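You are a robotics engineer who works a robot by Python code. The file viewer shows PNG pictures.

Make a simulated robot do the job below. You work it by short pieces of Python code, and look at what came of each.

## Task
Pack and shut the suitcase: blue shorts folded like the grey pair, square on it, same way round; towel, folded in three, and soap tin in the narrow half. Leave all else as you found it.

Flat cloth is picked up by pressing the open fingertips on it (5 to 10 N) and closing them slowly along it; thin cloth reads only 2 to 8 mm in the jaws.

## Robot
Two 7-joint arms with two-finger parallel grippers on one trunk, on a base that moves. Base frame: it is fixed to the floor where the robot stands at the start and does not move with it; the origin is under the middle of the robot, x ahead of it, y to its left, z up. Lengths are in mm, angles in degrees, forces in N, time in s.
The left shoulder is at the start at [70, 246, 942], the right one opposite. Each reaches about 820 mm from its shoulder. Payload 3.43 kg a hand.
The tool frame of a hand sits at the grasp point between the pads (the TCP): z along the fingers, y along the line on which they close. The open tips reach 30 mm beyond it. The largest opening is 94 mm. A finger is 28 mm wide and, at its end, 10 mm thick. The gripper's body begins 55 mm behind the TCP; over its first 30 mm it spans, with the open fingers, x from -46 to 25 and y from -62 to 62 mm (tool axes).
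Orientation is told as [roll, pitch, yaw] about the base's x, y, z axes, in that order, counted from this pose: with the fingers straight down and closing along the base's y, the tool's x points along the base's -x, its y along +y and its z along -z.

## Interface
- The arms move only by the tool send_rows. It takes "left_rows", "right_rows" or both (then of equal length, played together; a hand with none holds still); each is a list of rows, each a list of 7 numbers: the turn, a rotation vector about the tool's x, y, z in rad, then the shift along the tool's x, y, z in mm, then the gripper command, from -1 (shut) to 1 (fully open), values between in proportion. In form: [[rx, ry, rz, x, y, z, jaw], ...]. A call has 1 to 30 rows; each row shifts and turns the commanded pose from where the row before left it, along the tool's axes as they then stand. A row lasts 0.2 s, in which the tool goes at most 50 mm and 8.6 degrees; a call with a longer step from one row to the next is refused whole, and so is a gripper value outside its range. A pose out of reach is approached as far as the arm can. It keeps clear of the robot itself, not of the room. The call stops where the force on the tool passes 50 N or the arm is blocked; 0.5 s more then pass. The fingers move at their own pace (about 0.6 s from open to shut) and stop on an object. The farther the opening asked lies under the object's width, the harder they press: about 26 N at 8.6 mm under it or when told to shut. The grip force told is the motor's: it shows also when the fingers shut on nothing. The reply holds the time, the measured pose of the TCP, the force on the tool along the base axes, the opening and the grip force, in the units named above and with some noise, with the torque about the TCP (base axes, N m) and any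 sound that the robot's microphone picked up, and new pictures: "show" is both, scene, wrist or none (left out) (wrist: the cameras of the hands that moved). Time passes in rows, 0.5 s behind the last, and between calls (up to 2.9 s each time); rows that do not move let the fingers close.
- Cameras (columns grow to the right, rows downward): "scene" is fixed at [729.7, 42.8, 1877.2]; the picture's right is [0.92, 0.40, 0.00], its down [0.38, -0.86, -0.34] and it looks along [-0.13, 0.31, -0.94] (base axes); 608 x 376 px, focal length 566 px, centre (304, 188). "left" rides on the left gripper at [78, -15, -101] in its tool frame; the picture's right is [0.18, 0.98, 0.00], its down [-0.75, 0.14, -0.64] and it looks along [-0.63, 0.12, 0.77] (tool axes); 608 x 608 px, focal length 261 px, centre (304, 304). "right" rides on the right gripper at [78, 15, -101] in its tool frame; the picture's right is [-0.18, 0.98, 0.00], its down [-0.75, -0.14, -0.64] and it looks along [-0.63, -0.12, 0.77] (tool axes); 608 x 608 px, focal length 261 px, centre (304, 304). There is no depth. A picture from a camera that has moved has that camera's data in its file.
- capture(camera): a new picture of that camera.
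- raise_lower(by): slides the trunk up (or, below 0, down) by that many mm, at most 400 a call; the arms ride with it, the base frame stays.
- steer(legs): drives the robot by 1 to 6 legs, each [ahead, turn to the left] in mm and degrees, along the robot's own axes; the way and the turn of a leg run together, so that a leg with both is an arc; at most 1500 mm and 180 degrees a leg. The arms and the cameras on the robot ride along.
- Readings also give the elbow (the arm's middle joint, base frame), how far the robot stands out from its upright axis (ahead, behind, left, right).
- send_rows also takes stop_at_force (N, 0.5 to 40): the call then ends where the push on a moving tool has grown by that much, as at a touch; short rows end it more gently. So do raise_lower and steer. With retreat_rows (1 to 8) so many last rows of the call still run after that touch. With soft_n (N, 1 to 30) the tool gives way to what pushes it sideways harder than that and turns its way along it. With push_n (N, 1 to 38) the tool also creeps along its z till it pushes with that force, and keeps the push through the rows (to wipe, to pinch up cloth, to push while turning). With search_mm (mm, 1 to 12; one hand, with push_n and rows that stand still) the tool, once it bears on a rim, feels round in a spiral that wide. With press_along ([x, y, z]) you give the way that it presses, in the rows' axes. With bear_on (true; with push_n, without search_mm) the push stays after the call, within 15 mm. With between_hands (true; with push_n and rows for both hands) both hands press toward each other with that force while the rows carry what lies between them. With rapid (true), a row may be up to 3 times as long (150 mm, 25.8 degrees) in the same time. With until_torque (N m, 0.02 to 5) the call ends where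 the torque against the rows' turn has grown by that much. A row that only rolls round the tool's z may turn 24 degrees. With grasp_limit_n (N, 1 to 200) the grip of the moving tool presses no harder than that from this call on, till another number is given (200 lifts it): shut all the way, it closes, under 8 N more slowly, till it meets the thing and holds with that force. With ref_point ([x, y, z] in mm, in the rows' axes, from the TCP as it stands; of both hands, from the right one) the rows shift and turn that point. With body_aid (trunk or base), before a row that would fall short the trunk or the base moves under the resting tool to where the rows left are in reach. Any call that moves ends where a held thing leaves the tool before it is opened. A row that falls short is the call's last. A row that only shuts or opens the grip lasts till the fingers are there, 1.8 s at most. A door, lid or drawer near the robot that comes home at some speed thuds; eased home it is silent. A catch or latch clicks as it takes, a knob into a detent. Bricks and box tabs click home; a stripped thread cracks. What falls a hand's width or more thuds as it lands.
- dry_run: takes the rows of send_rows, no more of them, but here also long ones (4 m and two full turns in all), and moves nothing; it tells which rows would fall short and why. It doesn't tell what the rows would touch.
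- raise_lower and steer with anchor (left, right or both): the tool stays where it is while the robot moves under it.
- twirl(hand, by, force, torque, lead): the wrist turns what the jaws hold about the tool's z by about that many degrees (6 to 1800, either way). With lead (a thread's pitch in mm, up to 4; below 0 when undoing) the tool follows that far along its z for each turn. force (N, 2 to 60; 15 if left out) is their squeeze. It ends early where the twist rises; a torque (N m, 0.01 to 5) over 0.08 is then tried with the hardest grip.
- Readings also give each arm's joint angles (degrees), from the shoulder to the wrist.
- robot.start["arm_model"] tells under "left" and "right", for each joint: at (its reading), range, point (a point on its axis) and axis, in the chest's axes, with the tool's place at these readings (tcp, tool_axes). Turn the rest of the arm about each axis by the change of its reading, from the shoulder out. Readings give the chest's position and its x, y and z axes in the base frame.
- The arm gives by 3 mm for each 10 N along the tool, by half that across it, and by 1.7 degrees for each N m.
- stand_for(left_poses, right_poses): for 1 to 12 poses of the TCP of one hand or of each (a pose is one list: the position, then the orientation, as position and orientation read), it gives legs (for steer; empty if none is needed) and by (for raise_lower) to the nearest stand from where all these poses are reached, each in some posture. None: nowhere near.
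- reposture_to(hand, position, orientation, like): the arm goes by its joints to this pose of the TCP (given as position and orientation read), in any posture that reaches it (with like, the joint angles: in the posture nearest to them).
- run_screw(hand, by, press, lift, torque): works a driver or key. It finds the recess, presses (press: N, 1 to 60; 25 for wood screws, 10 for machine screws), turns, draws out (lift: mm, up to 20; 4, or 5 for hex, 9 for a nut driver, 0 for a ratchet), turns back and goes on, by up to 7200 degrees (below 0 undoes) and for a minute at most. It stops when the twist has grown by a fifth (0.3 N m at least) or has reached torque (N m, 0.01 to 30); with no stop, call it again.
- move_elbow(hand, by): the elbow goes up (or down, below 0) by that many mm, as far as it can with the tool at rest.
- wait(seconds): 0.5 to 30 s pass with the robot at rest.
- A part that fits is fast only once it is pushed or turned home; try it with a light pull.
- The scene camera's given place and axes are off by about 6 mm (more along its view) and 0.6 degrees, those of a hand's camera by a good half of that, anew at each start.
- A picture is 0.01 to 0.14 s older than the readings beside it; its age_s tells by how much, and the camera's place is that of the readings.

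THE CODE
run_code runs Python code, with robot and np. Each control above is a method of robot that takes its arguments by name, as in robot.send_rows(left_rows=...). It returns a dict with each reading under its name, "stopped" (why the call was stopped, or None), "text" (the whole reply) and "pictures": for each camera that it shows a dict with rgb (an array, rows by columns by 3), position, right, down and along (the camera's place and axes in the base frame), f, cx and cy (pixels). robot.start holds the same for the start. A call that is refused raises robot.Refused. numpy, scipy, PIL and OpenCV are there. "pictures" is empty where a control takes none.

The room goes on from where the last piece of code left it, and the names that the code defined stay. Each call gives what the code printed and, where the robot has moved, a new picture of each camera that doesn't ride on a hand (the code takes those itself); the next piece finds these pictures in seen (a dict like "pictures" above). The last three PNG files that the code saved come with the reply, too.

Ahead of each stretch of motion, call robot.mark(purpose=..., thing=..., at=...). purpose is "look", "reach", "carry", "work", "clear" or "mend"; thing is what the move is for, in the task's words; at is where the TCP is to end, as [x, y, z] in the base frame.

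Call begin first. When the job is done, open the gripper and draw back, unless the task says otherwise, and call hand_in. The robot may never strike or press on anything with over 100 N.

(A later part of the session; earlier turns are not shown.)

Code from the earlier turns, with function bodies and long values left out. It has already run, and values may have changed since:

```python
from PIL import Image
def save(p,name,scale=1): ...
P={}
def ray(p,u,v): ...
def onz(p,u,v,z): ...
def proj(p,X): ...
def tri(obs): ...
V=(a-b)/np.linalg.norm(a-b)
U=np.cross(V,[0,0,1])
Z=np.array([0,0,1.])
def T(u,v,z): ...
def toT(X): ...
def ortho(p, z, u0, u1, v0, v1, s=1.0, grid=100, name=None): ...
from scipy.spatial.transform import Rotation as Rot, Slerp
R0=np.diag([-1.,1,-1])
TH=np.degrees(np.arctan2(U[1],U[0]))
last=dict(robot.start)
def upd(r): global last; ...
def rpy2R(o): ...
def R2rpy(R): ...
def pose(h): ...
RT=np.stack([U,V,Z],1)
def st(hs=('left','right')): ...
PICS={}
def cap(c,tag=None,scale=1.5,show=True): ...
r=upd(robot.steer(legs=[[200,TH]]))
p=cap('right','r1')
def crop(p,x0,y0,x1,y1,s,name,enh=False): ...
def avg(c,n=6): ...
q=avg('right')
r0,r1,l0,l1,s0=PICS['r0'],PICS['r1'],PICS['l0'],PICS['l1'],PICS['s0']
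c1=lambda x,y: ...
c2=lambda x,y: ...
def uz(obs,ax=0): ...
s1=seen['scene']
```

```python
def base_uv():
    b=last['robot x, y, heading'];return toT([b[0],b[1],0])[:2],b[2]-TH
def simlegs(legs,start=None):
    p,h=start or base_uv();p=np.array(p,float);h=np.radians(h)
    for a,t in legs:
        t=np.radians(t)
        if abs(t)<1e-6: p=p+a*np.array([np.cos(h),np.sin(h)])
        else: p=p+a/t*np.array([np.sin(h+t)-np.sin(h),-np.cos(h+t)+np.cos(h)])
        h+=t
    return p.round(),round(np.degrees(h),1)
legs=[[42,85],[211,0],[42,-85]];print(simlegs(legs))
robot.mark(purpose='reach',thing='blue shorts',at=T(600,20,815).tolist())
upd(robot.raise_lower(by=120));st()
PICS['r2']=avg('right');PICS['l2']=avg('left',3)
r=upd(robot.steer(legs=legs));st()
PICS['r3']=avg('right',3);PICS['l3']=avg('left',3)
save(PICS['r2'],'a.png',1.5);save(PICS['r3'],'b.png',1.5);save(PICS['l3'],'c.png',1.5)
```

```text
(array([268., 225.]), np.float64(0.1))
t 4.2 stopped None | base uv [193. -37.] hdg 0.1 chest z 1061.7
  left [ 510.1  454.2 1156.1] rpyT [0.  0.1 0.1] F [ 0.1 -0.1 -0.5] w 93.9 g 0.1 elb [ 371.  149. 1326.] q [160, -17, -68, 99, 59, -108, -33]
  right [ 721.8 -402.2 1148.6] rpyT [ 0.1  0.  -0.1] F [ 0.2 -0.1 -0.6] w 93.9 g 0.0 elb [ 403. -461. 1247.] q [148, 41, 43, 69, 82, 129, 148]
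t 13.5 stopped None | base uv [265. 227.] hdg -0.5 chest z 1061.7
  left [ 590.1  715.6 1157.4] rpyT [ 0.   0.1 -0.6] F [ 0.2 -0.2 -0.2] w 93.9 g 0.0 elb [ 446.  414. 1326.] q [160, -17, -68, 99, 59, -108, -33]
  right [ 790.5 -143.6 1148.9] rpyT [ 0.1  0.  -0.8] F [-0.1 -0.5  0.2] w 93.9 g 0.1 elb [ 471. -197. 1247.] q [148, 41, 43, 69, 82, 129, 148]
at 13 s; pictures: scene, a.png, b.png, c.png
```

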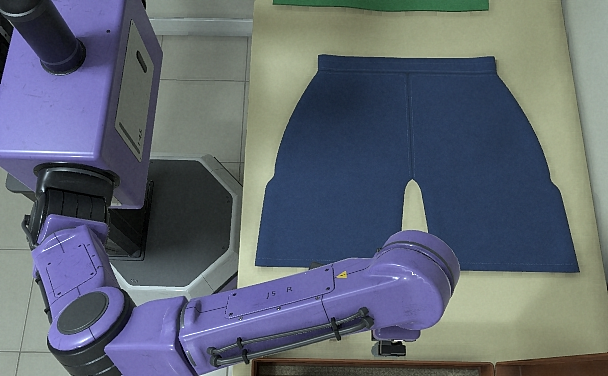

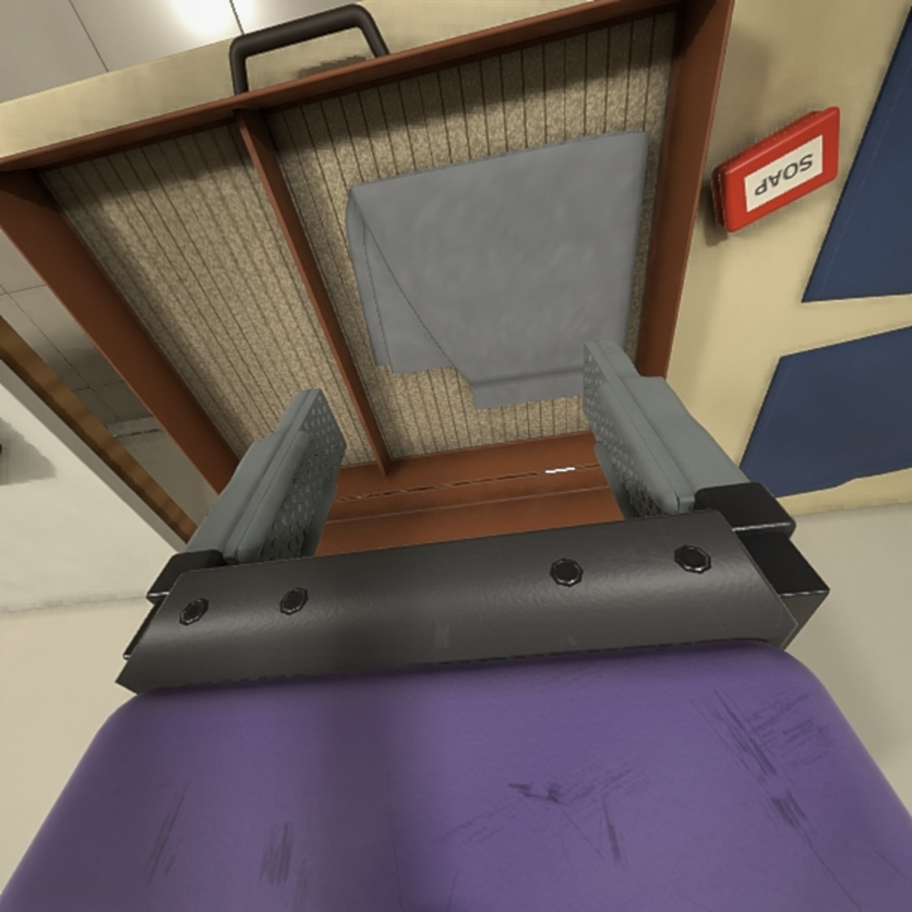

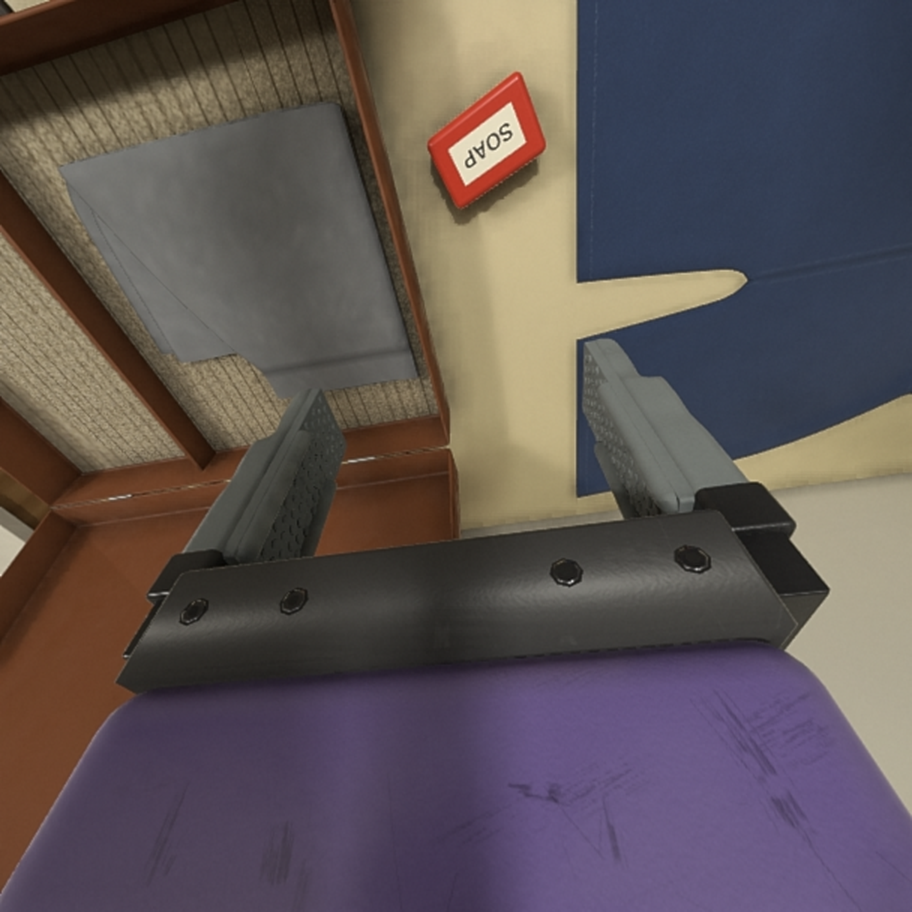

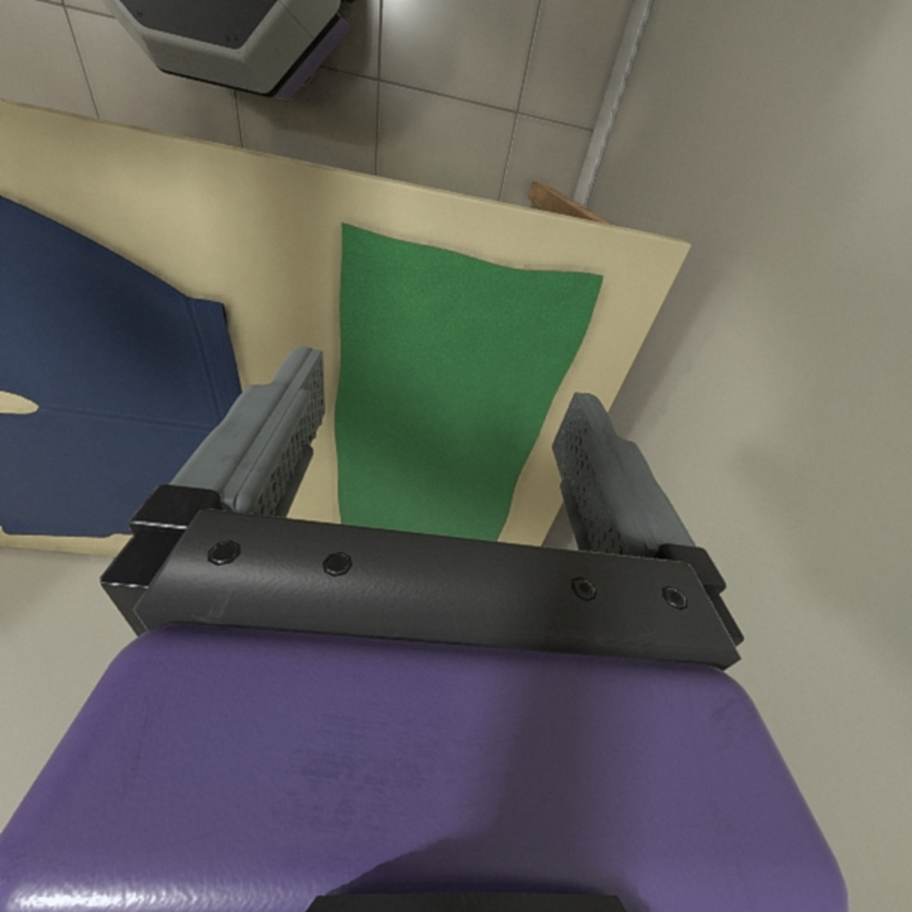

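```python
r2,r3,l2,l3=PICS['r2'],PICS['r3'],PICS['l2'],PICS['l3']
def tT(obs):
    o=[(p,x/s-.5+(.5 if s==1 else 0),y/s-.5+(.5 if s==1 else 0)) for p,x,y,s in obs]
    X,e=tri(o);return toT(X).round(1).tolist(),[np.abs(k).max().round(1) for k in e]
print('grey fold/centre',tT([(r1,718,133,1.5),(r2,648,133,1.5),(r3,337,101,1.5)]))
print('grey fold/side',tT([(r1,317,207,1.5),(r2,352,186,1.5),(r3,60,166,1.5)]))
print('grey waist/side',tT([(r1,481,467,1.5),(r2,477,409,1.5),(r3,279,398,1.5)]))
print('grey hem in',tT([(r1,380,428,1.5),(r2,393,374,1.5),(r3,182,363,1.5)]))
print('grey waist/centre',tT([(r0,605.6,353.6,1),(r3,416,378,1.5)]))
print('blue inner hem near',tT([(r2,803,301,1.5),(r3,578,283,1.5)]), toT(onz(s0,399,269,785)))
print('blue inner hem far',tT([(r2,780,357,1.5),(r3,578,340,1.5),(l1,62,527,1.5)]), toT(onz(s0,434,270,785)))
print('crotch',tT([(r3,747,279,1.5),(l3,39,407,1.5)]), toT(onz(s0,412.5,179,785)))
print('waist near',tT([(l1,426,446,1.5),(l3,225,304,1.5)]), toT(onz(s0,318,55,785)))
print('towel near R',tT([(l0,757,327,1.5),(l1,576,383,1.5),(l3,342,223,1.5)]), toT(onz(s0,273,4.5,785)))
print('towel near L',tT([(l1,823,427,1.5),(l3,603,275,1.5)]))
print('table corner',tT([(l1,911,396,1.5),(l3,690,243,1.5)]))
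print('hinge L',tT([(r3,449,447,1.5),(s0,495,363,1)]))
print('tin top a',tT([(r2,838,108,1.5),(r3,520,72,1.5),(s0,334,282,1)]))
print('tin top b',tT([(r2,730,231,1.5),(r3,461,208,1.5),(s0,350,329,1)]))
ortho(r3,785,560,1280,-850,250,0.9,name='o1.png');ortho(l3,785,540,1280,100,1000,1,name='o2.png');ortho(r2,800,560,1100,-850,-100,1.3,name='o3.png');
```

```text
grey fold/centre ([676.4, -221.2, 804.2], [np.float64(0.7), np.float64(0.8), np.float64(1.5)])
grey fold/side ([666.6, -491.5, 797.5], [np.float64(1.5), np.float64(0.5), np.float64(0.8)])
grey waist/side ([935.6, -412.3, 798.3], [np.float64(0.1), np.float64(0.2), np.float64(0.2)])
grey hem in ([866.0, -510.0, 793.5], [np.float64(0.5), np.float64(0.3), np.float64(0.1)])
grey waist/centre ([940.3, -224.0, 801.9], [np.float64(0.4), np.float64(0.3)])
blue inner hem near ([869.7, -17.5, 784.4], [np.float64(0.5), np.float64(0.5)]) [871.12649068 -17.61205466 785.        ]
blue inner hem far ([942.3, -17.0, 783.8], [np.float64(1.2), np.float64(1.4), np.float64(2.4)]) [939.26709027 -18.43865527 785.        ]
crotch ([908.3, 170.2, 785.9], [np.float64(2.8), np.float64(2.2)]) [906.37728959 170.43777547 785.        ]
waist near ([718.2, 456.2, 781.2], [np.float64(0.4), np.float64(0.4)]) [709.04422344 463.43193915 785.        ]
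towel near R ([607.0, 595.7, 779.9], [np.float64(1.8), np.float64(0.9), np.float64(1.4)]) [603.58361465 597.34433372 785.        ]
towel near L ([608.7, 889.3, 781.3], [np.float64(0.5), np.float64(0.5)])
table corner ([563.8, 982.4, 758.3], [np.float64(0.3), np.float64(0.3)])
hinge L ([1016.9, -195.4, 858.0], [np.float64(1.0), np.float64(1.1)])
tin top a ([707.2, -60.6, 807.0], [np.float64(16.4), np.float64(18.9), np.float64(19.1)])
tin top b ([770.9, -134.0, 808.3], [np.float64(0.9), np.float64(0.6), np.float64(0.9)])
at 13 s; pictures: o1.png, o2.png, o3.png
```

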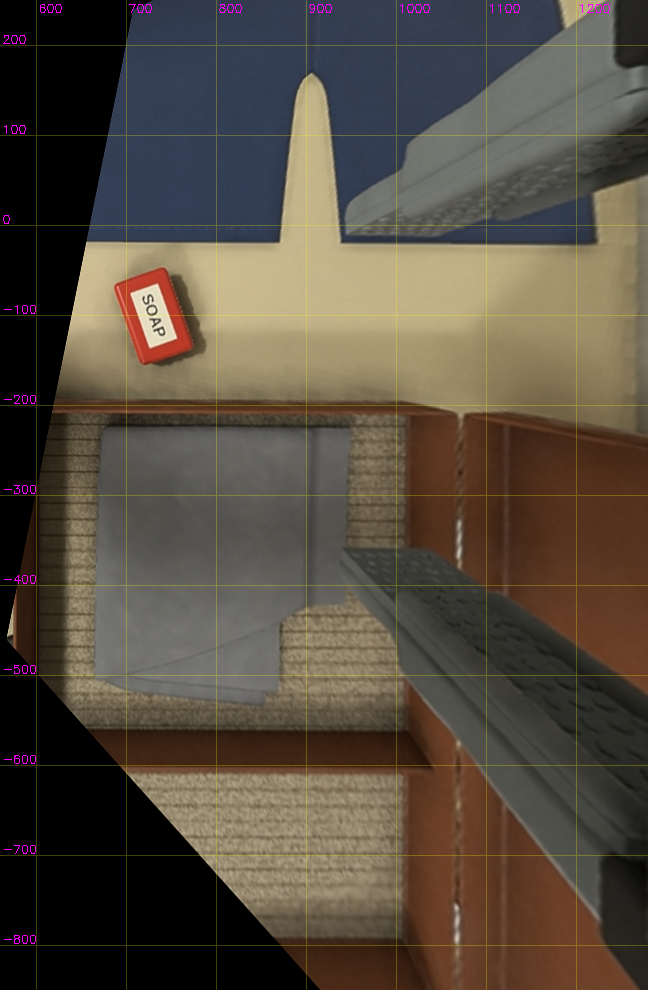

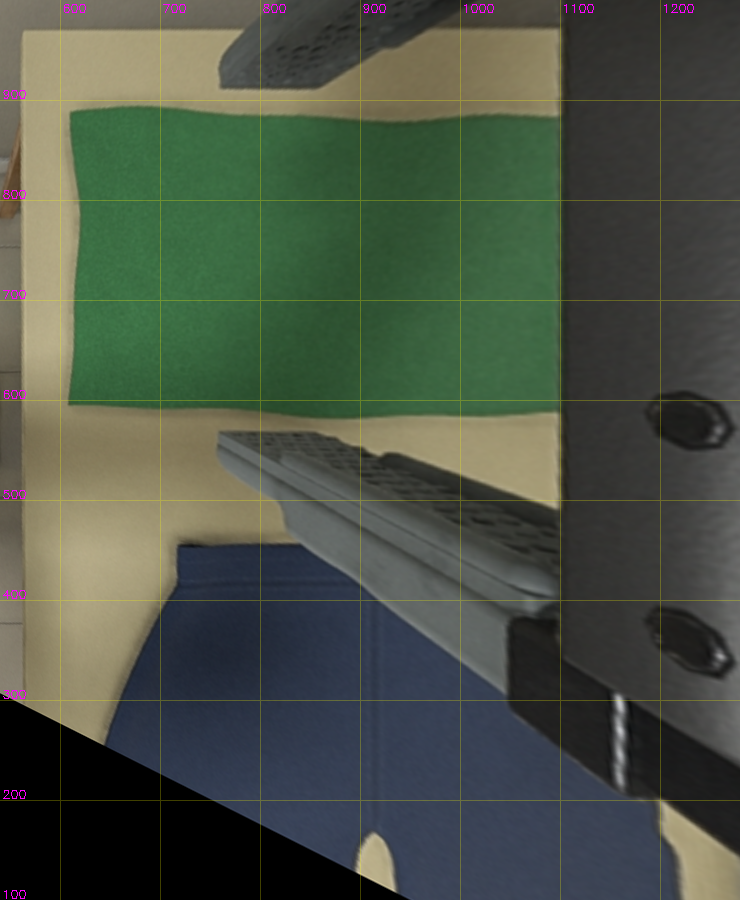

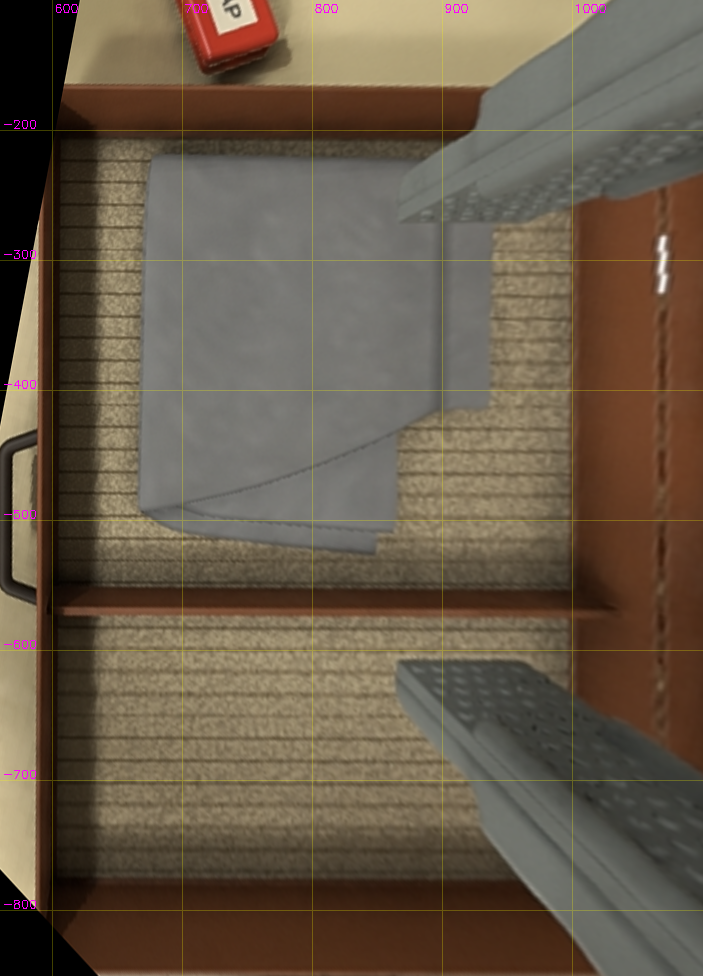

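```python
def RTt(o): return RT@rpy2R(o)          # orientation given in table axes
def jaw(w): return float(np.clip(w/94*2-1,-1,1))
JAW={'left':1.0,'right':1.0}
def rows_from(h,poses,start=None):
    p,R=start or pose(h);rows=[]
    for q,S,j in poses:
        rows.append([*Rot.from_matrix(R.T@S).as_rotvec(),*(R.T@(q-p)),j]);p,R=q,S
    return [[float(x) for x in r] for r in rows]
from scipy.interpolate import PchipInterpolator,CubicSpline
def curve(h,wps,start=None):
    # wps: list of (uvz, rpy or R or None, width or None)
    p,R=start or pose(h);ps=[p];Rs=[R];js=[JAW[h]]
    for x,o,w in wps:
        ps.append(T(*x));Rs.append(Rs[-1] if o is None else (o if np.shape(o)==(3,3) else RTt(o)));js.append(js[-1] if w is None else jaw(w))
    return np.array(ps),Rs,np.array(js)
def plan(spec,step=40,turn=7,ease=True,n=None,smooth=True,starts=None):
    C={h:curve(h,w,(starts or {}).get(h)) for h,w in spec.items()}
    m=len(next(iter(spec.values())))
    seg=np.array([max(max(np.linalg.norm(c[0][i+1]-c[0][i])/step,np.degrees(Rot.from_matrix(c[1][i].T@c[1][i+1]).magnitude())/turn,1e-3) for c in C.values()) for i in range(m)])
    t=np.r_[0,np.cumsum(seg)];N=n or max(1,int(np.ceil(t[-1]+(1 if ease and t[-1]>1.5 else 0))))
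    while True:
        w=np.ones(N)
        if ease and N>2: w[0]=w[-1]=.5
        s=np.minimum(np.cumsum(w)/w.sum()*t[-1],t[-1])
        out={};ok=True
        for h,(ps,Rs,js) in C.items():
            pt=toT(ps)
            pp=PchipInterpolator(t,pt)(s) if smooth and m>1 else np.stack([np.interp(s,t,pt[:,k]) for k in range(3)],1)
            RR=Slerp(t,Rot.from_matrix(Rs))(s).as_matrix();jj=np.interp(s,t,js)
            out[h+'_rows']=rows_from(h,[(T(*a),b,c) for a,b,c in zip(pp,RR,jj)],(starts or {}).get(h))
            a=np.array(out[h+'_rows'])
            if np.linalg.norm(a[:,3:6],axis=1).max()>49.5 or np.linalg.norm(a[:,:3],axis=1).max()>np.radians(8.5): ok=False
        if ok: return out
        N+=1
def send(rows,**kw):
    N=len(next(iter(rows.values())))
    for i in range(0,N,30):
        r=upd(robot.send_rows(**{k:v[i:i+30] for k,v in rows.items()},**kw))
        for k,v in rows.items(): JAW[k[:-5]]=v[min(i+29,N-1)][6]
        if r['stopped']: print('STOPPED',r['stopped']);break
    extra=[l for l in r['text'].split('\n') if not any(l.startswith(k) for k in ('time_s','left_','right_','trunk travel','robot x','stands out','chest '))]
    if extra: print('\n'.join(extra))
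    return r
def dry(rows):
    r=robot.dry_run(**{k:v[:30] for k,v in rows.items()});print(len(next(iter(rows.values()))),'rows:',r['text']);return r
ZT=780
rows=plan({'right':[((640,-5,990),(0,0,0),60),((598,22,865),(0,0,0),46)],'left':[((690,480,990),(0,0,0),60),((716,425,865),(0,0,0),46)]})
dry(rows)
dry(plan({'right':[((640,-5,990),(0,0,0),60),((598,22,805),(0,0,0),46)],'left':[((690,480,990),(0,0,0),60),((716,425,805),(0,0,0),46)]}));
```

```text
13 rows: left hand would fall short: row 3, 4, 5, 6, 7, 8, 9, 10, 11, 12, 13 (row 3: the arm would meet the robot's body; short by 39.0 mm and 0.0 degrees; another posture of the arm reaches the last pose; with body_aid the robot looks for a place from which the rows are in reach)
right hand would fall short: row 10, 12, 13 (row 10: joint 6, 7 at its end (1 is at the shoulder); short by 12.0 mm and 0.0 degrees; another posture of the arm reaches the last pose; with body_aid the robot looks for a place from which the rows are in reach)
14 rows: left hand would fall short: row 2, 3, 4, 5, 6, 7, 8, 9, 10, 11, 12, 13 (row 2: the arm would meet the robot's body; short by 4.0 mm and 0.0 degrees; another posture of the arm reaches the last pose; with body_aid the robot looks for a place from which the rows are in reach)
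right hand would fall short: row 12, 13 (row 12: joint 3, 6, 7 at its end (1 is at the shoulder); short by 21.0 mm and 0.0 degrees; another posture of the arm reaches the last pose; with body_aid the robot looks for a place from which the rows are in reach)
at 13 s; pictures: scene
```

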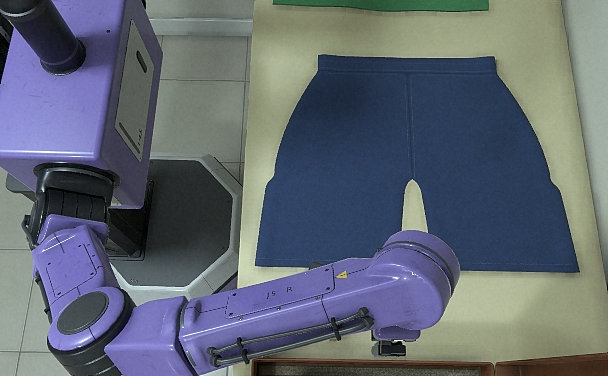

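```python
from scipy.optimize import least_squares
AM=robot.start['arm_model']
def rodr(a,t):
    K=np.array([[0,-a[2],a[1]],[a[2],0,-a[0]],[-a[1],a[0],0]]);return np.eye(3)+np.sin(t)*K+(1-np.cos(t))*K@K
MD={h:dict(at=np.array(m['at']),rng=np.array(m['range']),pt=np.array(m['point']),ax=np.array(m['axis'])/np.linalg.norm(m['axis'],axis=1)[:,None],tcp=np.array(m['tcp']),R=np.array(m['tool_axes']).T) for h,m in AM.items()}
def fk(h,q):
    m=MD[h];R=np.eye(3);t=np.zeros(3);pts=[];axs=[]
    for i in range(7):
        pts.append(R@m['pt'][i]+t);axs.append(R@m['ax'][i])
        Ri=rodr(m['ax'][i],np.radians(q[i]-m['at'][i]));t=t+R@(m['pt'][i]-Ri@m['pt'][i]);R=R@Ri
    return R@m['tcp']+t,R@m['R'],np.array(pts),np.array(axs)
def stand_now():
    c=toT(last['chest position']);return (c[0],c[1],base_uv()[1],c[2])
def tochest(x,o,S):
    Rz=Rot.from_euler('z',S[2],degrees=True).as_matrix()
    Rt=RT.T@o if np.shape(o)==(3,3) else rpy2R(o)
    return Rz.T@(np.array(x,float)-[S[0],S[1],S[3]]),Rz.T@Rt
def fromchest(p,S): return np.asarray(p)@Rot.from_euler('z',S[2],degrees=True).as_matrix().T+[S[0],S[1],S[3]]
def ik(h,p,R,q0,it=60):
    m=MD[h];q=np.array(q0,float)
    for k in range(it):
        pp,RR,pts,axs=fk(h,q)
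        e=np.r_[(p-pp)/300,Rot.from_matrix(R@RR.T).as_rotvec()]
        if np.linalg.norm(e)<2e-3: return q,True
        J=np.vstack([np.cross(axs,pp-pts).T/300,axs.T])
        for rep in range(2):
            dq=J.T@np.linalg.solve(J@J.T+1e-3*np.eye(6),e)
            bad=((q<=m['rng'][:,0]+2.01)&(dq<0))|((q>=m['rng'][:,1]-2.01)&(dq>0))
            if not bad.any():break
            J[:,bad]=0
        dq=np.degrees(dq);dq*=min(1,20/(np.abs(dq).max()+1e-9))
        q=np.clip(q+dq,m['rng'][:,0]+2,m['rng'][:,1]-2)
    return q,False
def margin(h,q): r=MD[h]['rng'];return np.minimum(q-r[:,0],r[:,1]-q)
def sols(h,x,o,S=None,n=60,seed=0):
    S=S or stand_now();p,R=tochest(x,o,S);g=np.random.default_rng(seed);r=MD[h]['rng'];out=[]
    for i in range(n):
        q,ok=ik(h,p,R,g.uniform(r[:,0],r[:,1]))
        if ok and all(np.abs(q-k).max()>12 for k in out): out.append(q)
    out.sort(key=lambda q:-margin(h,q).min());return out
def show(h,qs,S=None,k=8):
    S=S or stand_now()
    for q in qs[:k]: print('  ',q.round().astype(int).tolist(),'m',margin(h,q).min().round(),'elb',fromchest(fk(h,q)[2][3],S).round())
for h in ('left','right'): print(fromchest(fk(h,last[h+'_joint angles'])[0],stand_now()),toT(pose(h)[0]))
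S2=(520,227,0,1062)
for h,x,o,S in [('right',(598,22,810),(0,0,0),None),('right',(740,22,1020),(0,0,0),None),('right',(1212,22,815),(0,-15,0),S2),('right',(1165,184,815),(0,-12,0),S2),('left',(716,425,810),(0,0,0),None),('left',(1098,425,815),(0,0,0),S2),('left',(939,184,815),(0,0,0),S2)]:
    print(h,x,o);show(h,sols(h,x,o,S),S)
```

```text
[ 588.0887316   716.73925727 1157.46215984] [ 590.14796621  715.60699967 1157.4       ]
[ 791.37706841 -141.753953   1149.67135121] [ 790.46320119 -143.613814   1148.9       ]
right (598, 22, 810) (0, 0, 0)
   [25, 57, 142, 140, -65, -136, 114] m 4.0 elb [ 427. -254.  915.]
   [73, 69, 94, 140, 44, 105, -143] m 4.0 elb [ 457. -282. 1025.]
   [46, 66, 121, 140, 32, 118, -153] m 4.0 elb [ 444. -275.  974.]
   [130, 56, 36, 140, 70, 73, -127] m 4.0 elb [ 483. -251. 1158.]
   [157, -15, 7, 140, 41, -22, -16] m 4.0 elb [ 469.   55. 1308.]
   [42, 65, 125, 140, -68, -121, 108] m 4.0 elb [ 441. -273.  966.]
   [94, 68, 73, 140, -70, -96, 101] m 4.0 elb [ 465. -280. 1061.]
   [110, 65, 57, 140, -70, -88, 98] m 4.0 elb [ 472. -275. 1095.]
right (740, 22, 1020) (0, 0, 0)
   [114, 50, 85, 104, -28, -124, 97] m 40.0 elb [ 523. -226. 1145.]
   [140, 43, 53, 104, -25, -102, 78] m 30.0 elb [ 491. -203. 1224.]
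   [95, 49, 108, 104, -25, -143, 112] m 21.0 elb [ 542. -222. 1090.]
   [161, 19, 22, 104, -4, -79, 49] m 9.0 elb [ 448. -107. 1315.]
   [85, 46, 120, 104, 24, 158, 168] m 4.0 elb [ 553. -212. 1059.]
   [-63, 130, -99, 104, -28, -121, 95] m 3.0 elb [ 520. -225. 1153.]
   [167, -19, -5, 104, 43, -77, 11] m 3.0 elb [ 427.   69. 1323.]
   [167, -4, 5, 104, 162, 74, 163] m 2.0 elb [ 4.300e+02 -1.000e+00  1.336e+03]
right (1212, 22, 815) (0, -15, 0)
   [89, 26, 80, 57, -70, -80, 55] m 49.0 elb [ 863. -120. 1051.]
   [108, 15, 37, 57, -37, -59, 42] m 38.0 elb [ 868.  -78. 1125.]
   [69, 23, 120, 57, -94, -100, 58] m 27.0 elb [ 854. -107.  976.]
   [114, -2, 5, 57, 7, -50, 20] m 21.0 elb [ 866.   -7. 1153.]
   [114, -7, -5, 57, 22, -50, 13] m 16.0 elb [ 864.   16. 1152.]
   [112, -15, -19, 57, 44, -53, 5] m 8.0 elb [ 861.   48. 1144.]
   [111, -19, -25, 57, -156, 55, 153] m 4.0 elb [ 859.   62. 1137.]
   [105, 18, 43, 57, 104, 62, -168] m 4.0 elb [ 868.  -87. 1116.]
right (1165, 184, 815) (0, -12, 0)
   [85, 10, 87, 57, -74, -91, 76] m 33.0 elb [ 879.  -41. 1035.]
   [69, 7, 117, 57, -94, -108, 78] m 30.0 elb [866. -28. 972.]
   [100, 6, 59, 58, -53, -74, 69] m 29.0 elb [ 879.  -22. 1098.]
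   [109, -3, 38, 58, -32, -62, 59] m 20.0 elb [ 870.   12. 1135.]
   [98, 7, 62, 58, 81, 76, -152] m 20.0 elb [ 879.  -27. 1090.]
   [110, -4, 36, 57, 117, 62, -155] m 17.0 elb [ 869.   16. 1137.]
   [89, 10, 81, 57, 59, 87, -156] m 16.0 elb [ 880.  -40. 1050.]
   [74, 9, 107, 57, 28, 103, -166] m 6.0 elb [872. -36. 991.]
left (716, 425, 810) (0, 0, 0)
   [107, 53, 60, 115, -63, -84, 85] m 29.0 elb [ 532.  685. 1107.]
   [127, 41, 37, 115, 89, 65, -141] m 29.0 elb [ 540.  646. 1182.]
   [132, 35, 30, 115, -52, -58, 70] m 29.0 elb [ 541.  624. 1206.]
   [140, 17, 17, 116, -33, -42, 51] m 28.0 elb [ 540.  549. 1258.]
   [77, 57, 94, 116, -66, -105, 92] m 28.0 elb [ 520.  697. 1022.]
   [142, 9, 12, 115, -18, -36, 38] m 28.0 elb [ 537.  508. 1272.]
   [82, 57, 88, 115, 51, 102, -152] m 20.0 elb [ 522.  697. 1037.]
   [141, 14, 15, 115, 132, 40, -153] m 19.0 elb [ 539.  534. 1264.]
left (1098, 425, 815) (0, 0, 0)
   [94, 37, 74, 81, -57, -93, 71] m 60.0 elb [ 838.  626. 1073.]
   [109, 31, 52, 81, -46, -78, 62] m 54.0 elb [ 842.  602. 1130.]
   [78, 38, 99, 81, -65, -109, 77] m 48.0 elb [ 831.  629. 1014.]
   [121, 18, 29, 81, -26, -63, 47] m 41.0 elb [ 843.  549. 1185.]
   [125, 9, 18, 81, -11, -57, 37] m 32.0 elb [ 841.  511. 1204.]
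   [127, 0, 8, 81, 6, -54, 25] m 23.0 elb [ 838.  469. 1213.]
   [59, 32, 126, 81, -73, -129, 84] m 21.0 elb [821. 606. 945.]
   [53, 27, 138, 81, -2, 139, 161] m 9.0 elb [816. 585. 917.]
left (939, 184, 815) (0, 0, 0)
   [81, 14, 90, 98, 46, 108, -131] m 37.0 elb [ 874.  513. 1015.]
   [76, 14, 95, 98, -66, -114, 121] m 37.0 elb [870. 512. 993.]
   [90, 13, 81, 98, -62, -97, 114] m 36.0 elb [ 879.  510. 1057.]
   [93, 13, 79, 98, 63, 94, -124] m 36.0 elb [ 879.  508. 1069.]
   [65, 12, 105, 98, -68, -127, 125] m 35.0 elb [856. 505. 948.]
   [106, 8, 66, 98, 81, 79, -119] m 31.0 elb [ 873.  489. 1129.]
   [123, -3, 49, 98, -37, -59, 90] m 20.0 elb [ 842.  437. 1203.]
   [132, -12, 41, 98, -21, -50, 76] m 11.0 elb [ 812.  395. 1233.]
at 13 s; pictures: none, as the robot has not moved
```

```python
def jpath(h,q1,S=None,n=9):
    S=S or stand_now();q0=np.array(last[h+'_joint angles'])
    for s in np.linspace(0,1,n):
        p,R,pts,_=fk(h,q0+(np.array(q1)-q0)*s)
        print('  tcp',fromchest(p,S).round(),'tip',fromchest(p+30*R[:,2],S).round(),'cam',fromchest(p+R@[78,0,-101],S).round(),'elb',fromchest(pts[3],S).round())
def qfor(h,x,o,q0,S=None):
    q,ok=ik(h,*tochest(x,o,S or stand_now()),q0);print(h,ok,q.round(),'m',margin(h,q).min().round());return q
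qR=qfor('right',(600,22,895),(0,0,0),[100,66,67,140,-70,-93,100]);jpath('right',qR)
qL=qfor('left',(716,425,895),(0,0,0),[107,53,60,115,-63,-84,85]);jpath('left',qL)
```

```text
right True [ 112.   69.   73.  141.  -50. -104.  102.] m 3.0
  tcp [ 791. -142. 1150.] tip [ 791. -142. 1120.] cam [ 713. -141. 1251.] elb [ 473. -197. 1247.]
  tcp [ 869. -184. 1124.] tip [ 881. -195. 1099.] cam [ 764. -187. 1197.] elb [ 480. -210. 1228.]
  tcp [ 939. -158. 1141.] tip [ 963. -169. 1126.] cam [ 828. -192. 1193.] elb [ 484. -222. 1209.]
  tcp [ 962.  -63. 1162.] tip [ 992.  -63. 1156.] cam [ 869. -134. 1213.] elb [ 486. -233. 1189.]
  tcp [ 913.   59. 1154.] tip [ 939.   75. 1153.] cam [ 853.  -31. 1222.] elb [ 485. -244. 1170.]
  tcp [ 805.  148. 1103.] tip [ 819.  174. 1098.] cam [ 772.   68. 1197.] elb [ 481. -255. 1152.]
  tcp [ 687.  164. 1020.] tip [ 687.  190. 1005.] cam [ 658.  112. 1133.] elb [ 475. -264. 1134.]
  tcp [611. 109. 937.] tip [605. 124. 912.] cam [ 564.   89. 1054.] elb [ 467. -273. 1118.]
  tcp [600.  22. 895.] tip [600.  22. 865.] cam [522.  22. 996.] elb [ 456. -281. 1103.]
left True [118.  54.  63. 116. -49. -95.  87.] m 28.0
  tcp [ 588.  717. 1157.] tip [ 588.  717. 1127.] cam [ 510.  717. 1259.] elb [ 446.  414. 1326.]
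  tcp [ 599.  696. 1053.] tip [ 588.  693. 1026.] cam [ 563.  706. 1175.] elb [ 479.  454. 1316.]
  tcp [595. 663. 971.] tip [577. 660. 947.] cam [ 599.  675. 1097.] elb [ 507.  492. 1299.]
  tcp [590. 623. 908.] tip [566. 623. 889.] cam [ 618.  630. 1032.] elb [ 528.  529. 1275.]
  tcp [590. 578. 863.] tip [566. 582. 845.] cam [624. 577. 986.] elb [ 542.  564. 1249.]
  tcp [601. 530. 836.] tip [580. 537. 816.] cam [622. 524. 962.] elb [ 548.  598. 1220.]
  tcp [627. 481. 830.] tip [611. 488. 805.] cam [620. 478. 957.] elb [ 546.  630. 1192.]
  tcp [667. 442. 849.] tip [658. 446. 820.] cam [624. 444. 969.] elb [ 536.  661. 1164.]
  tcp [716. 425. 895.] tip [716. 425. 865.] cam [638. 425. 996.] elb [ 516.  690. 1139.]
at 13 s; pictures: none, as the robot has not moved
```

```python
def repo(h,x,o,q):
    R=RTt(o) if np.shape(o)!=(3,3) else o
    r=upd(robot.reposture_to(hand=h,position=T(*x).tolist(),orientation=R2rpy(R).tolist(),like=[float(a) for a in q]));return r
qR=qfor('right',(620,22,930),(0,0,0),[105,66,73,138,-50,-104,102])
qL=qfor('left',(716,430,960),(0,0,0),[118,54,63,116,-49,-95,87])
robot.mark(purpose='reach',thing='blue shorts, near hem corner',at=T(598,22,810).tolist())
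repo('right',(620,22,930),(0,0,0),qR)
robot.mark(purpose='reach',thing='blue shorts, near waistband corner',at=T(716,425,810).tolist())
repo('left',(716,430,960),(0,0,0),qL);st()
PICS['r4']=avg('right',3);PICS['l4']=avg('left',3)
save(PICS['r4'],'a.png',1.3)
ortho(PICS['r4'],782,530,800,-120,200,3,grid=20,name='o1.png');ortho(PICS['l4'],782,620,900,300,620,3,grid=20,name='o2.png');
```

```text
right True [ 113.   67.   78.  135.  -41. -110.  103.] m 9.0
left True [ 126.   54.   65.  114.  -37. -104.   88.] m 30.0
t 22.1 stopped None | base uv [265. 227.] hdg -0.5 chest z 1062.6
  left [716.3 429.9 959.7] rpyT [0.1 0.  0.1] F [-0.2 -0.2 -0.5] w 93.9 g 0.1 elb [ 501.  687. 1176.] q [130, 53, 60, 115, -37, -101, 86]
  right [620.  22. 930.] rpyT [ 0.2  0.  -0. ] F [-0.4 -0.1 -0.5] w 93.9 g 0.1 elb [ 461. -274. 1126.] q [120, 66, 71, 135, -42, -106, 100]
at 22 s; pictures: scene, a.png, o1.png, o2.png
```

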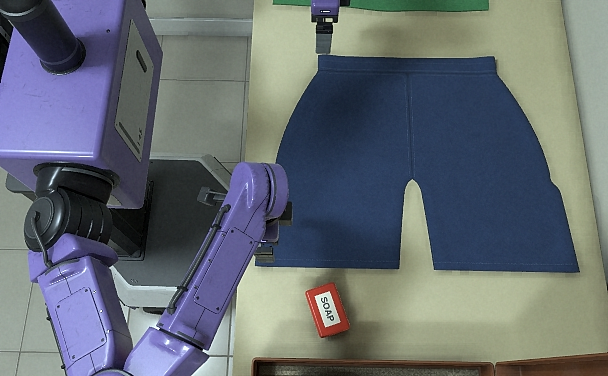

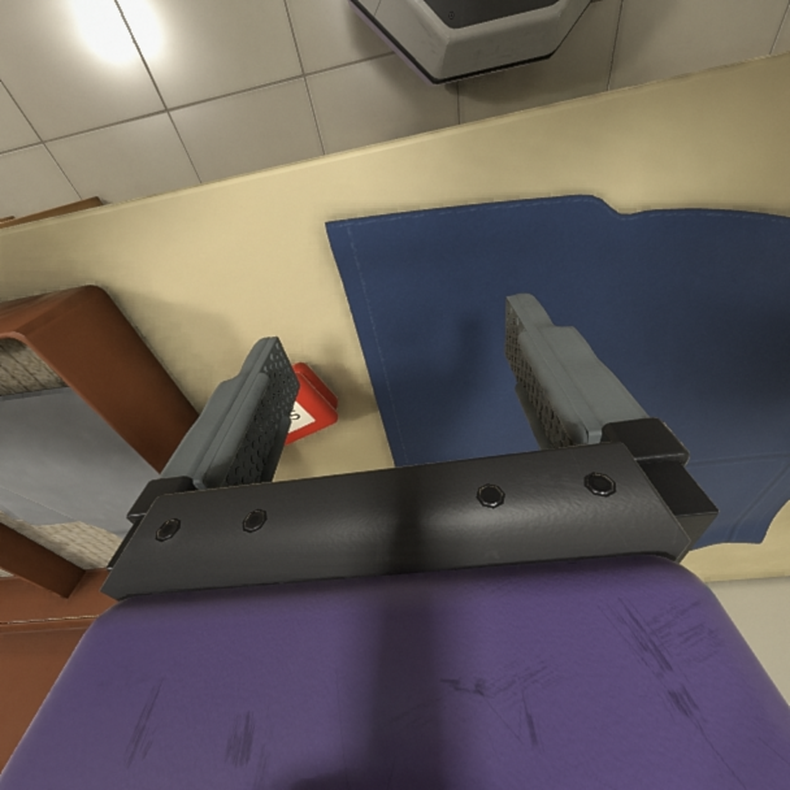

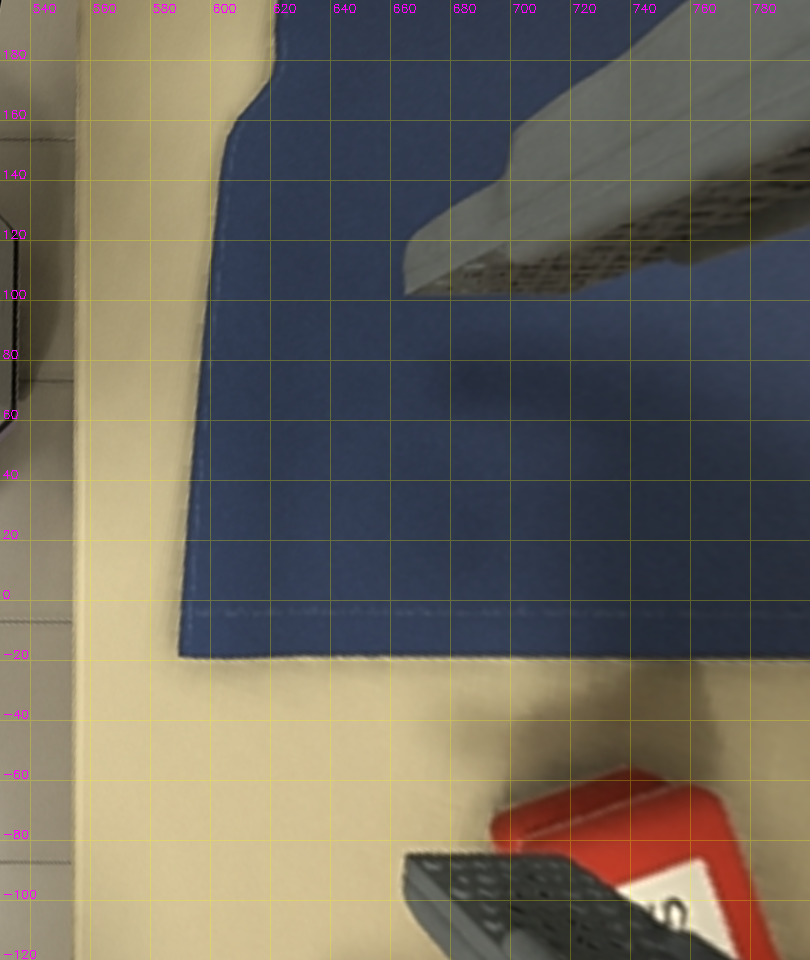

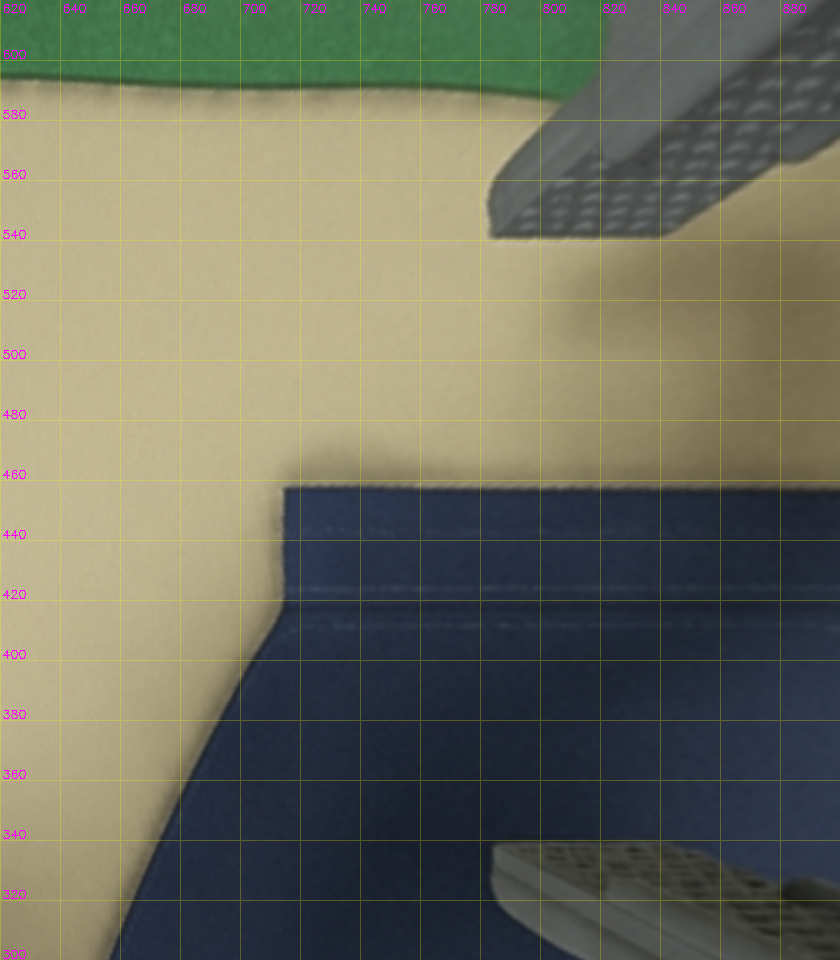

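```python
rows=plan({'right':[((600,21,860),(0,0,-4),48),((598,21,819),(0,0,-4),48)],'left':[((712,425,865),(0,0,-8),48),((712,425,819),(0,0,-8),48)]},step=35)
dry(rows)
robot.mark(purpose='reach',thing='blue shorts, near corners',at=T(598,21,811).tolist())
send(rows);st()
def still(hs,n,w=None): return {h+'_rows':[[0,0,0,0,0,0,JAW[h] if w is None else jaw(w)] for i in range(n)] for h in hs}
B=('left','right')
send(still(B,5),push_n=7);st()
cap('right','a',1.3);cap('left','b',1.3);
```

```text
6 rows: every row is in reach
left joints allow a turn about the tool's z of: [260.0, -180.0]
right joints allow a turn about the tool's z of: [70.0, -280.0]
t 23.9 stopped None | base uv [265. 227.] hdg -0.5 chest z 1061.5
  left [711.9 425.1 819. ] rpyT [-0.3  0.1 -7.8] F [ 0.1 -0.   0.1] w 48.0 g 0.0 elb [ 530.  683. 1123.] q [113, 52, 55, 117, -60, -82, 76]
  right [597.9  20.8 818.7] rpyT [ 0.   0.1 -3.8] F [-0.4 -0.4 -0.5] w 48.0 g 0.0 elb [ 466. -278. 1085.] q [106, 67, 63, 140, -68, -92, 103]
left joints allow a turn about the tool's z of: [250.0, -180.0]
right joints allow a turn about the tool's z of: [70.0, -280.0]
t 25.1 stopped None | base uv [265. 227.] hdg -0.5 chest z 1061.9
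  left [711.7 424.9 812. ] rpyT [-0.1 -0.2 -7.8] F [0.5 0.1 7.2] w 48.0 g 0.0 elb [ 532.  683. 1121.] q [112, 52, 55, 117, -62, -81, 76]
  right [597.8  20.8 812.4] rpyT [-0.1 -0.3 -3.8] F [-0.2 -0.8  8.4] w 48.0 g 0.2 elb [ 468. -277. 1084.] q [105, 67, 62, 140, -70, -91, 103]
at 25 s; pictures: scene, a.png, b.png
```

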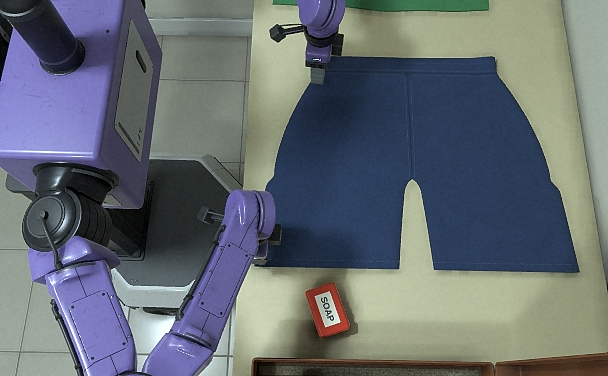

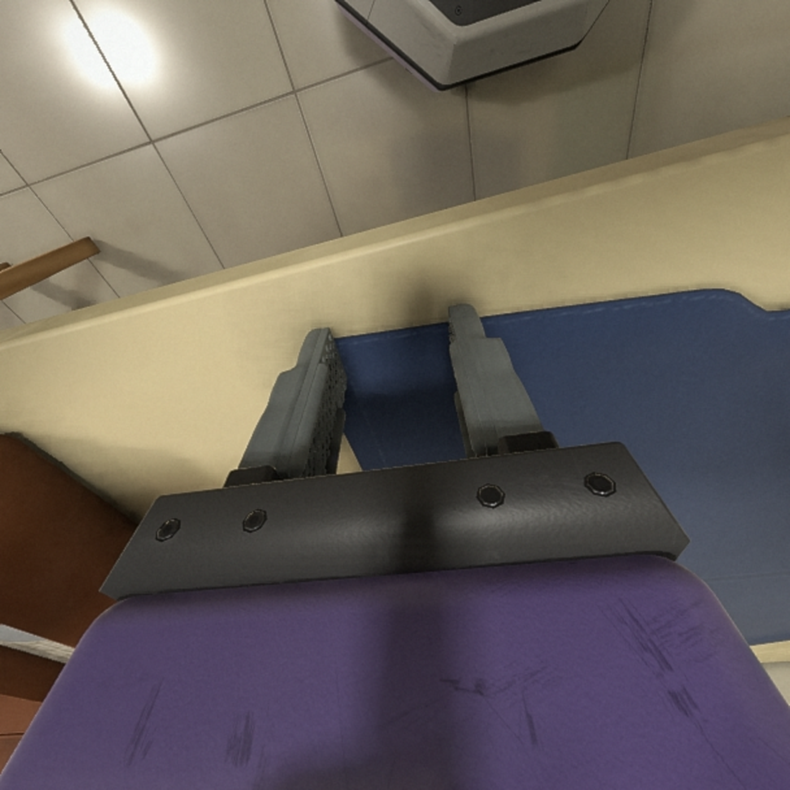

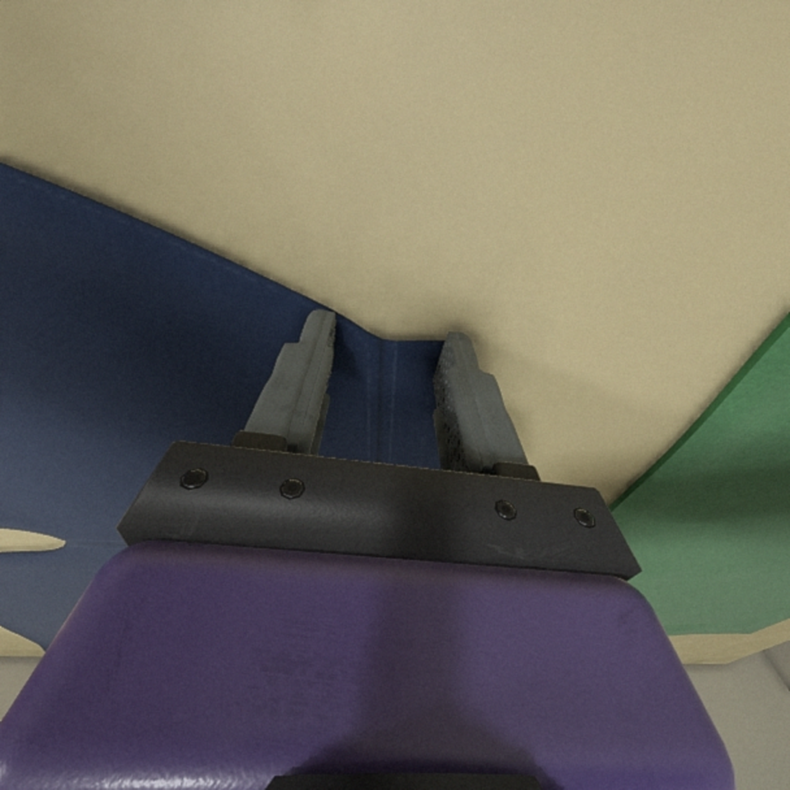

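```python
def closing(hs,n=8,hold=2):
    return {h+'_rows':[[0,0,0,0,0,0,float(j)] for j in list(np.linspace(JAW[h],-1,n+1)[1:])+[-1]*hold] for h in hs}
robot.mark(purpose='work',thing='blue shorts, pinch near corners',at=T(598,21,812).tolist())
send(closing(B,7,1),push_n=7);st()
a=cap('right',show=False);b=cap('left',show=False)
def pair(name='h.png',box=(170,130,450,400),s=2.4):
    a=cap('right',show=False);b=cap('left',show=False)
    ims=[np.array(Image.fromarray(p['rgb'][box[1]:box[3],box[0]:box[2]]).resize((int((box[2]-box[0])*s),int((box[3]-box[1])*s)),Image.BICUBIC)) for p in (b,a)]
    im=np.hstack(ims).astype(float);im=(255*(im/255)**0.75).astype(np.uint8);Image.fromarray(im).save(name);return b,a
pair();
```

```text
left joints allow a turn about the tool's z of: [250.0, -180.0]
right joints allow a turn about the tool's z of: [70.0, -280.0]
t 32.9 stopped None | base uv [265. 227.] hdg -0.5 chest z 1061.6
  left [712.1 424.1 813.9] rpyT [-0.4 -0.3 -8. ] F [ 0.8 -2.3  7.1] w 6.2 g 18.5 elb [ 532.  683. 1122.] q [113, 52, 55, 117, -62, -81, 75]
  right [598.4  21.1 812.4] rpyT [-0.  -0.3 -3.8] F [0.6 3.3 7.8] w 7.4 g 3.6 elb [ 468. -277. 1084.] q [105, 67, 62, 140, -70, -91, 102]
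at 33 s; pictures: scene, h.png
```

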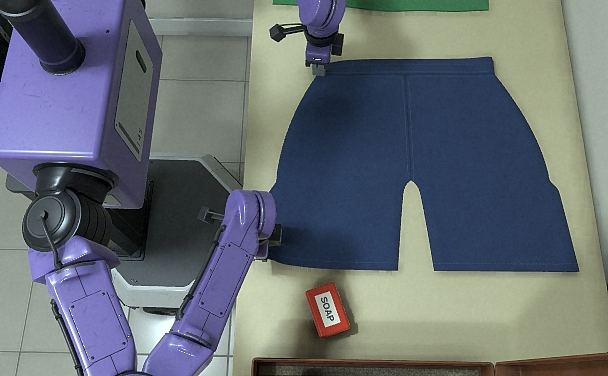

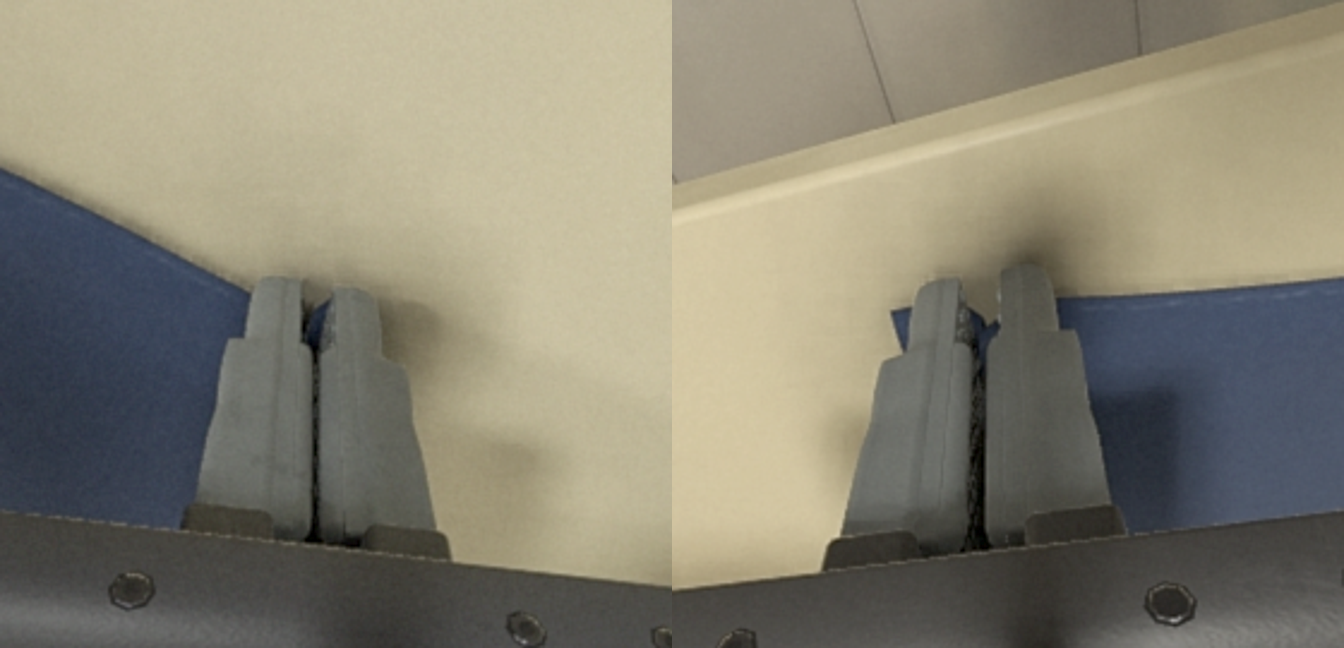

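```python
robot.mark(purpose='work',thing='fold blue shorts leg on leg',at=T(1205,25,820).tolist())
rows=plan({'right':[((600,24,828),None,0),((615,27,885),None,0)],'left':[((713,421,828),None,0),((724,418,868),None,0)]},step=15)
send(rows);st()
pair(box=(60,60,560,400),s=1.4);
```

```text
left joints allow a turn about the tool's z of: [260.0, -170.0]
right joints allow a turn about the tool's z of: [150.0, -310.0]
t 34.7 stopped None | base uv [265. 227.] hdg -0.5 chest z 1061.7
  left [724.2 418.3 865.4] rpyT [-0.3  0.1 -7.9] F [-0.2 -0.8 -0.7] w 3.4 g 26.3 elb [ 529.  677. 1144.] q [118, 50, 57, 115, -52, -87, 76]
  right [615.4  26.8 882.6] rpyT [ 0.   0.1 -3.9] F [-0.   0.4 -1. ] w 4.0 g 25.8 elb [ 468. -272. 1116.] q [116, 65, 66, 137, -53, -98, 103]
at 35 s; pictures: scene, h.png
```

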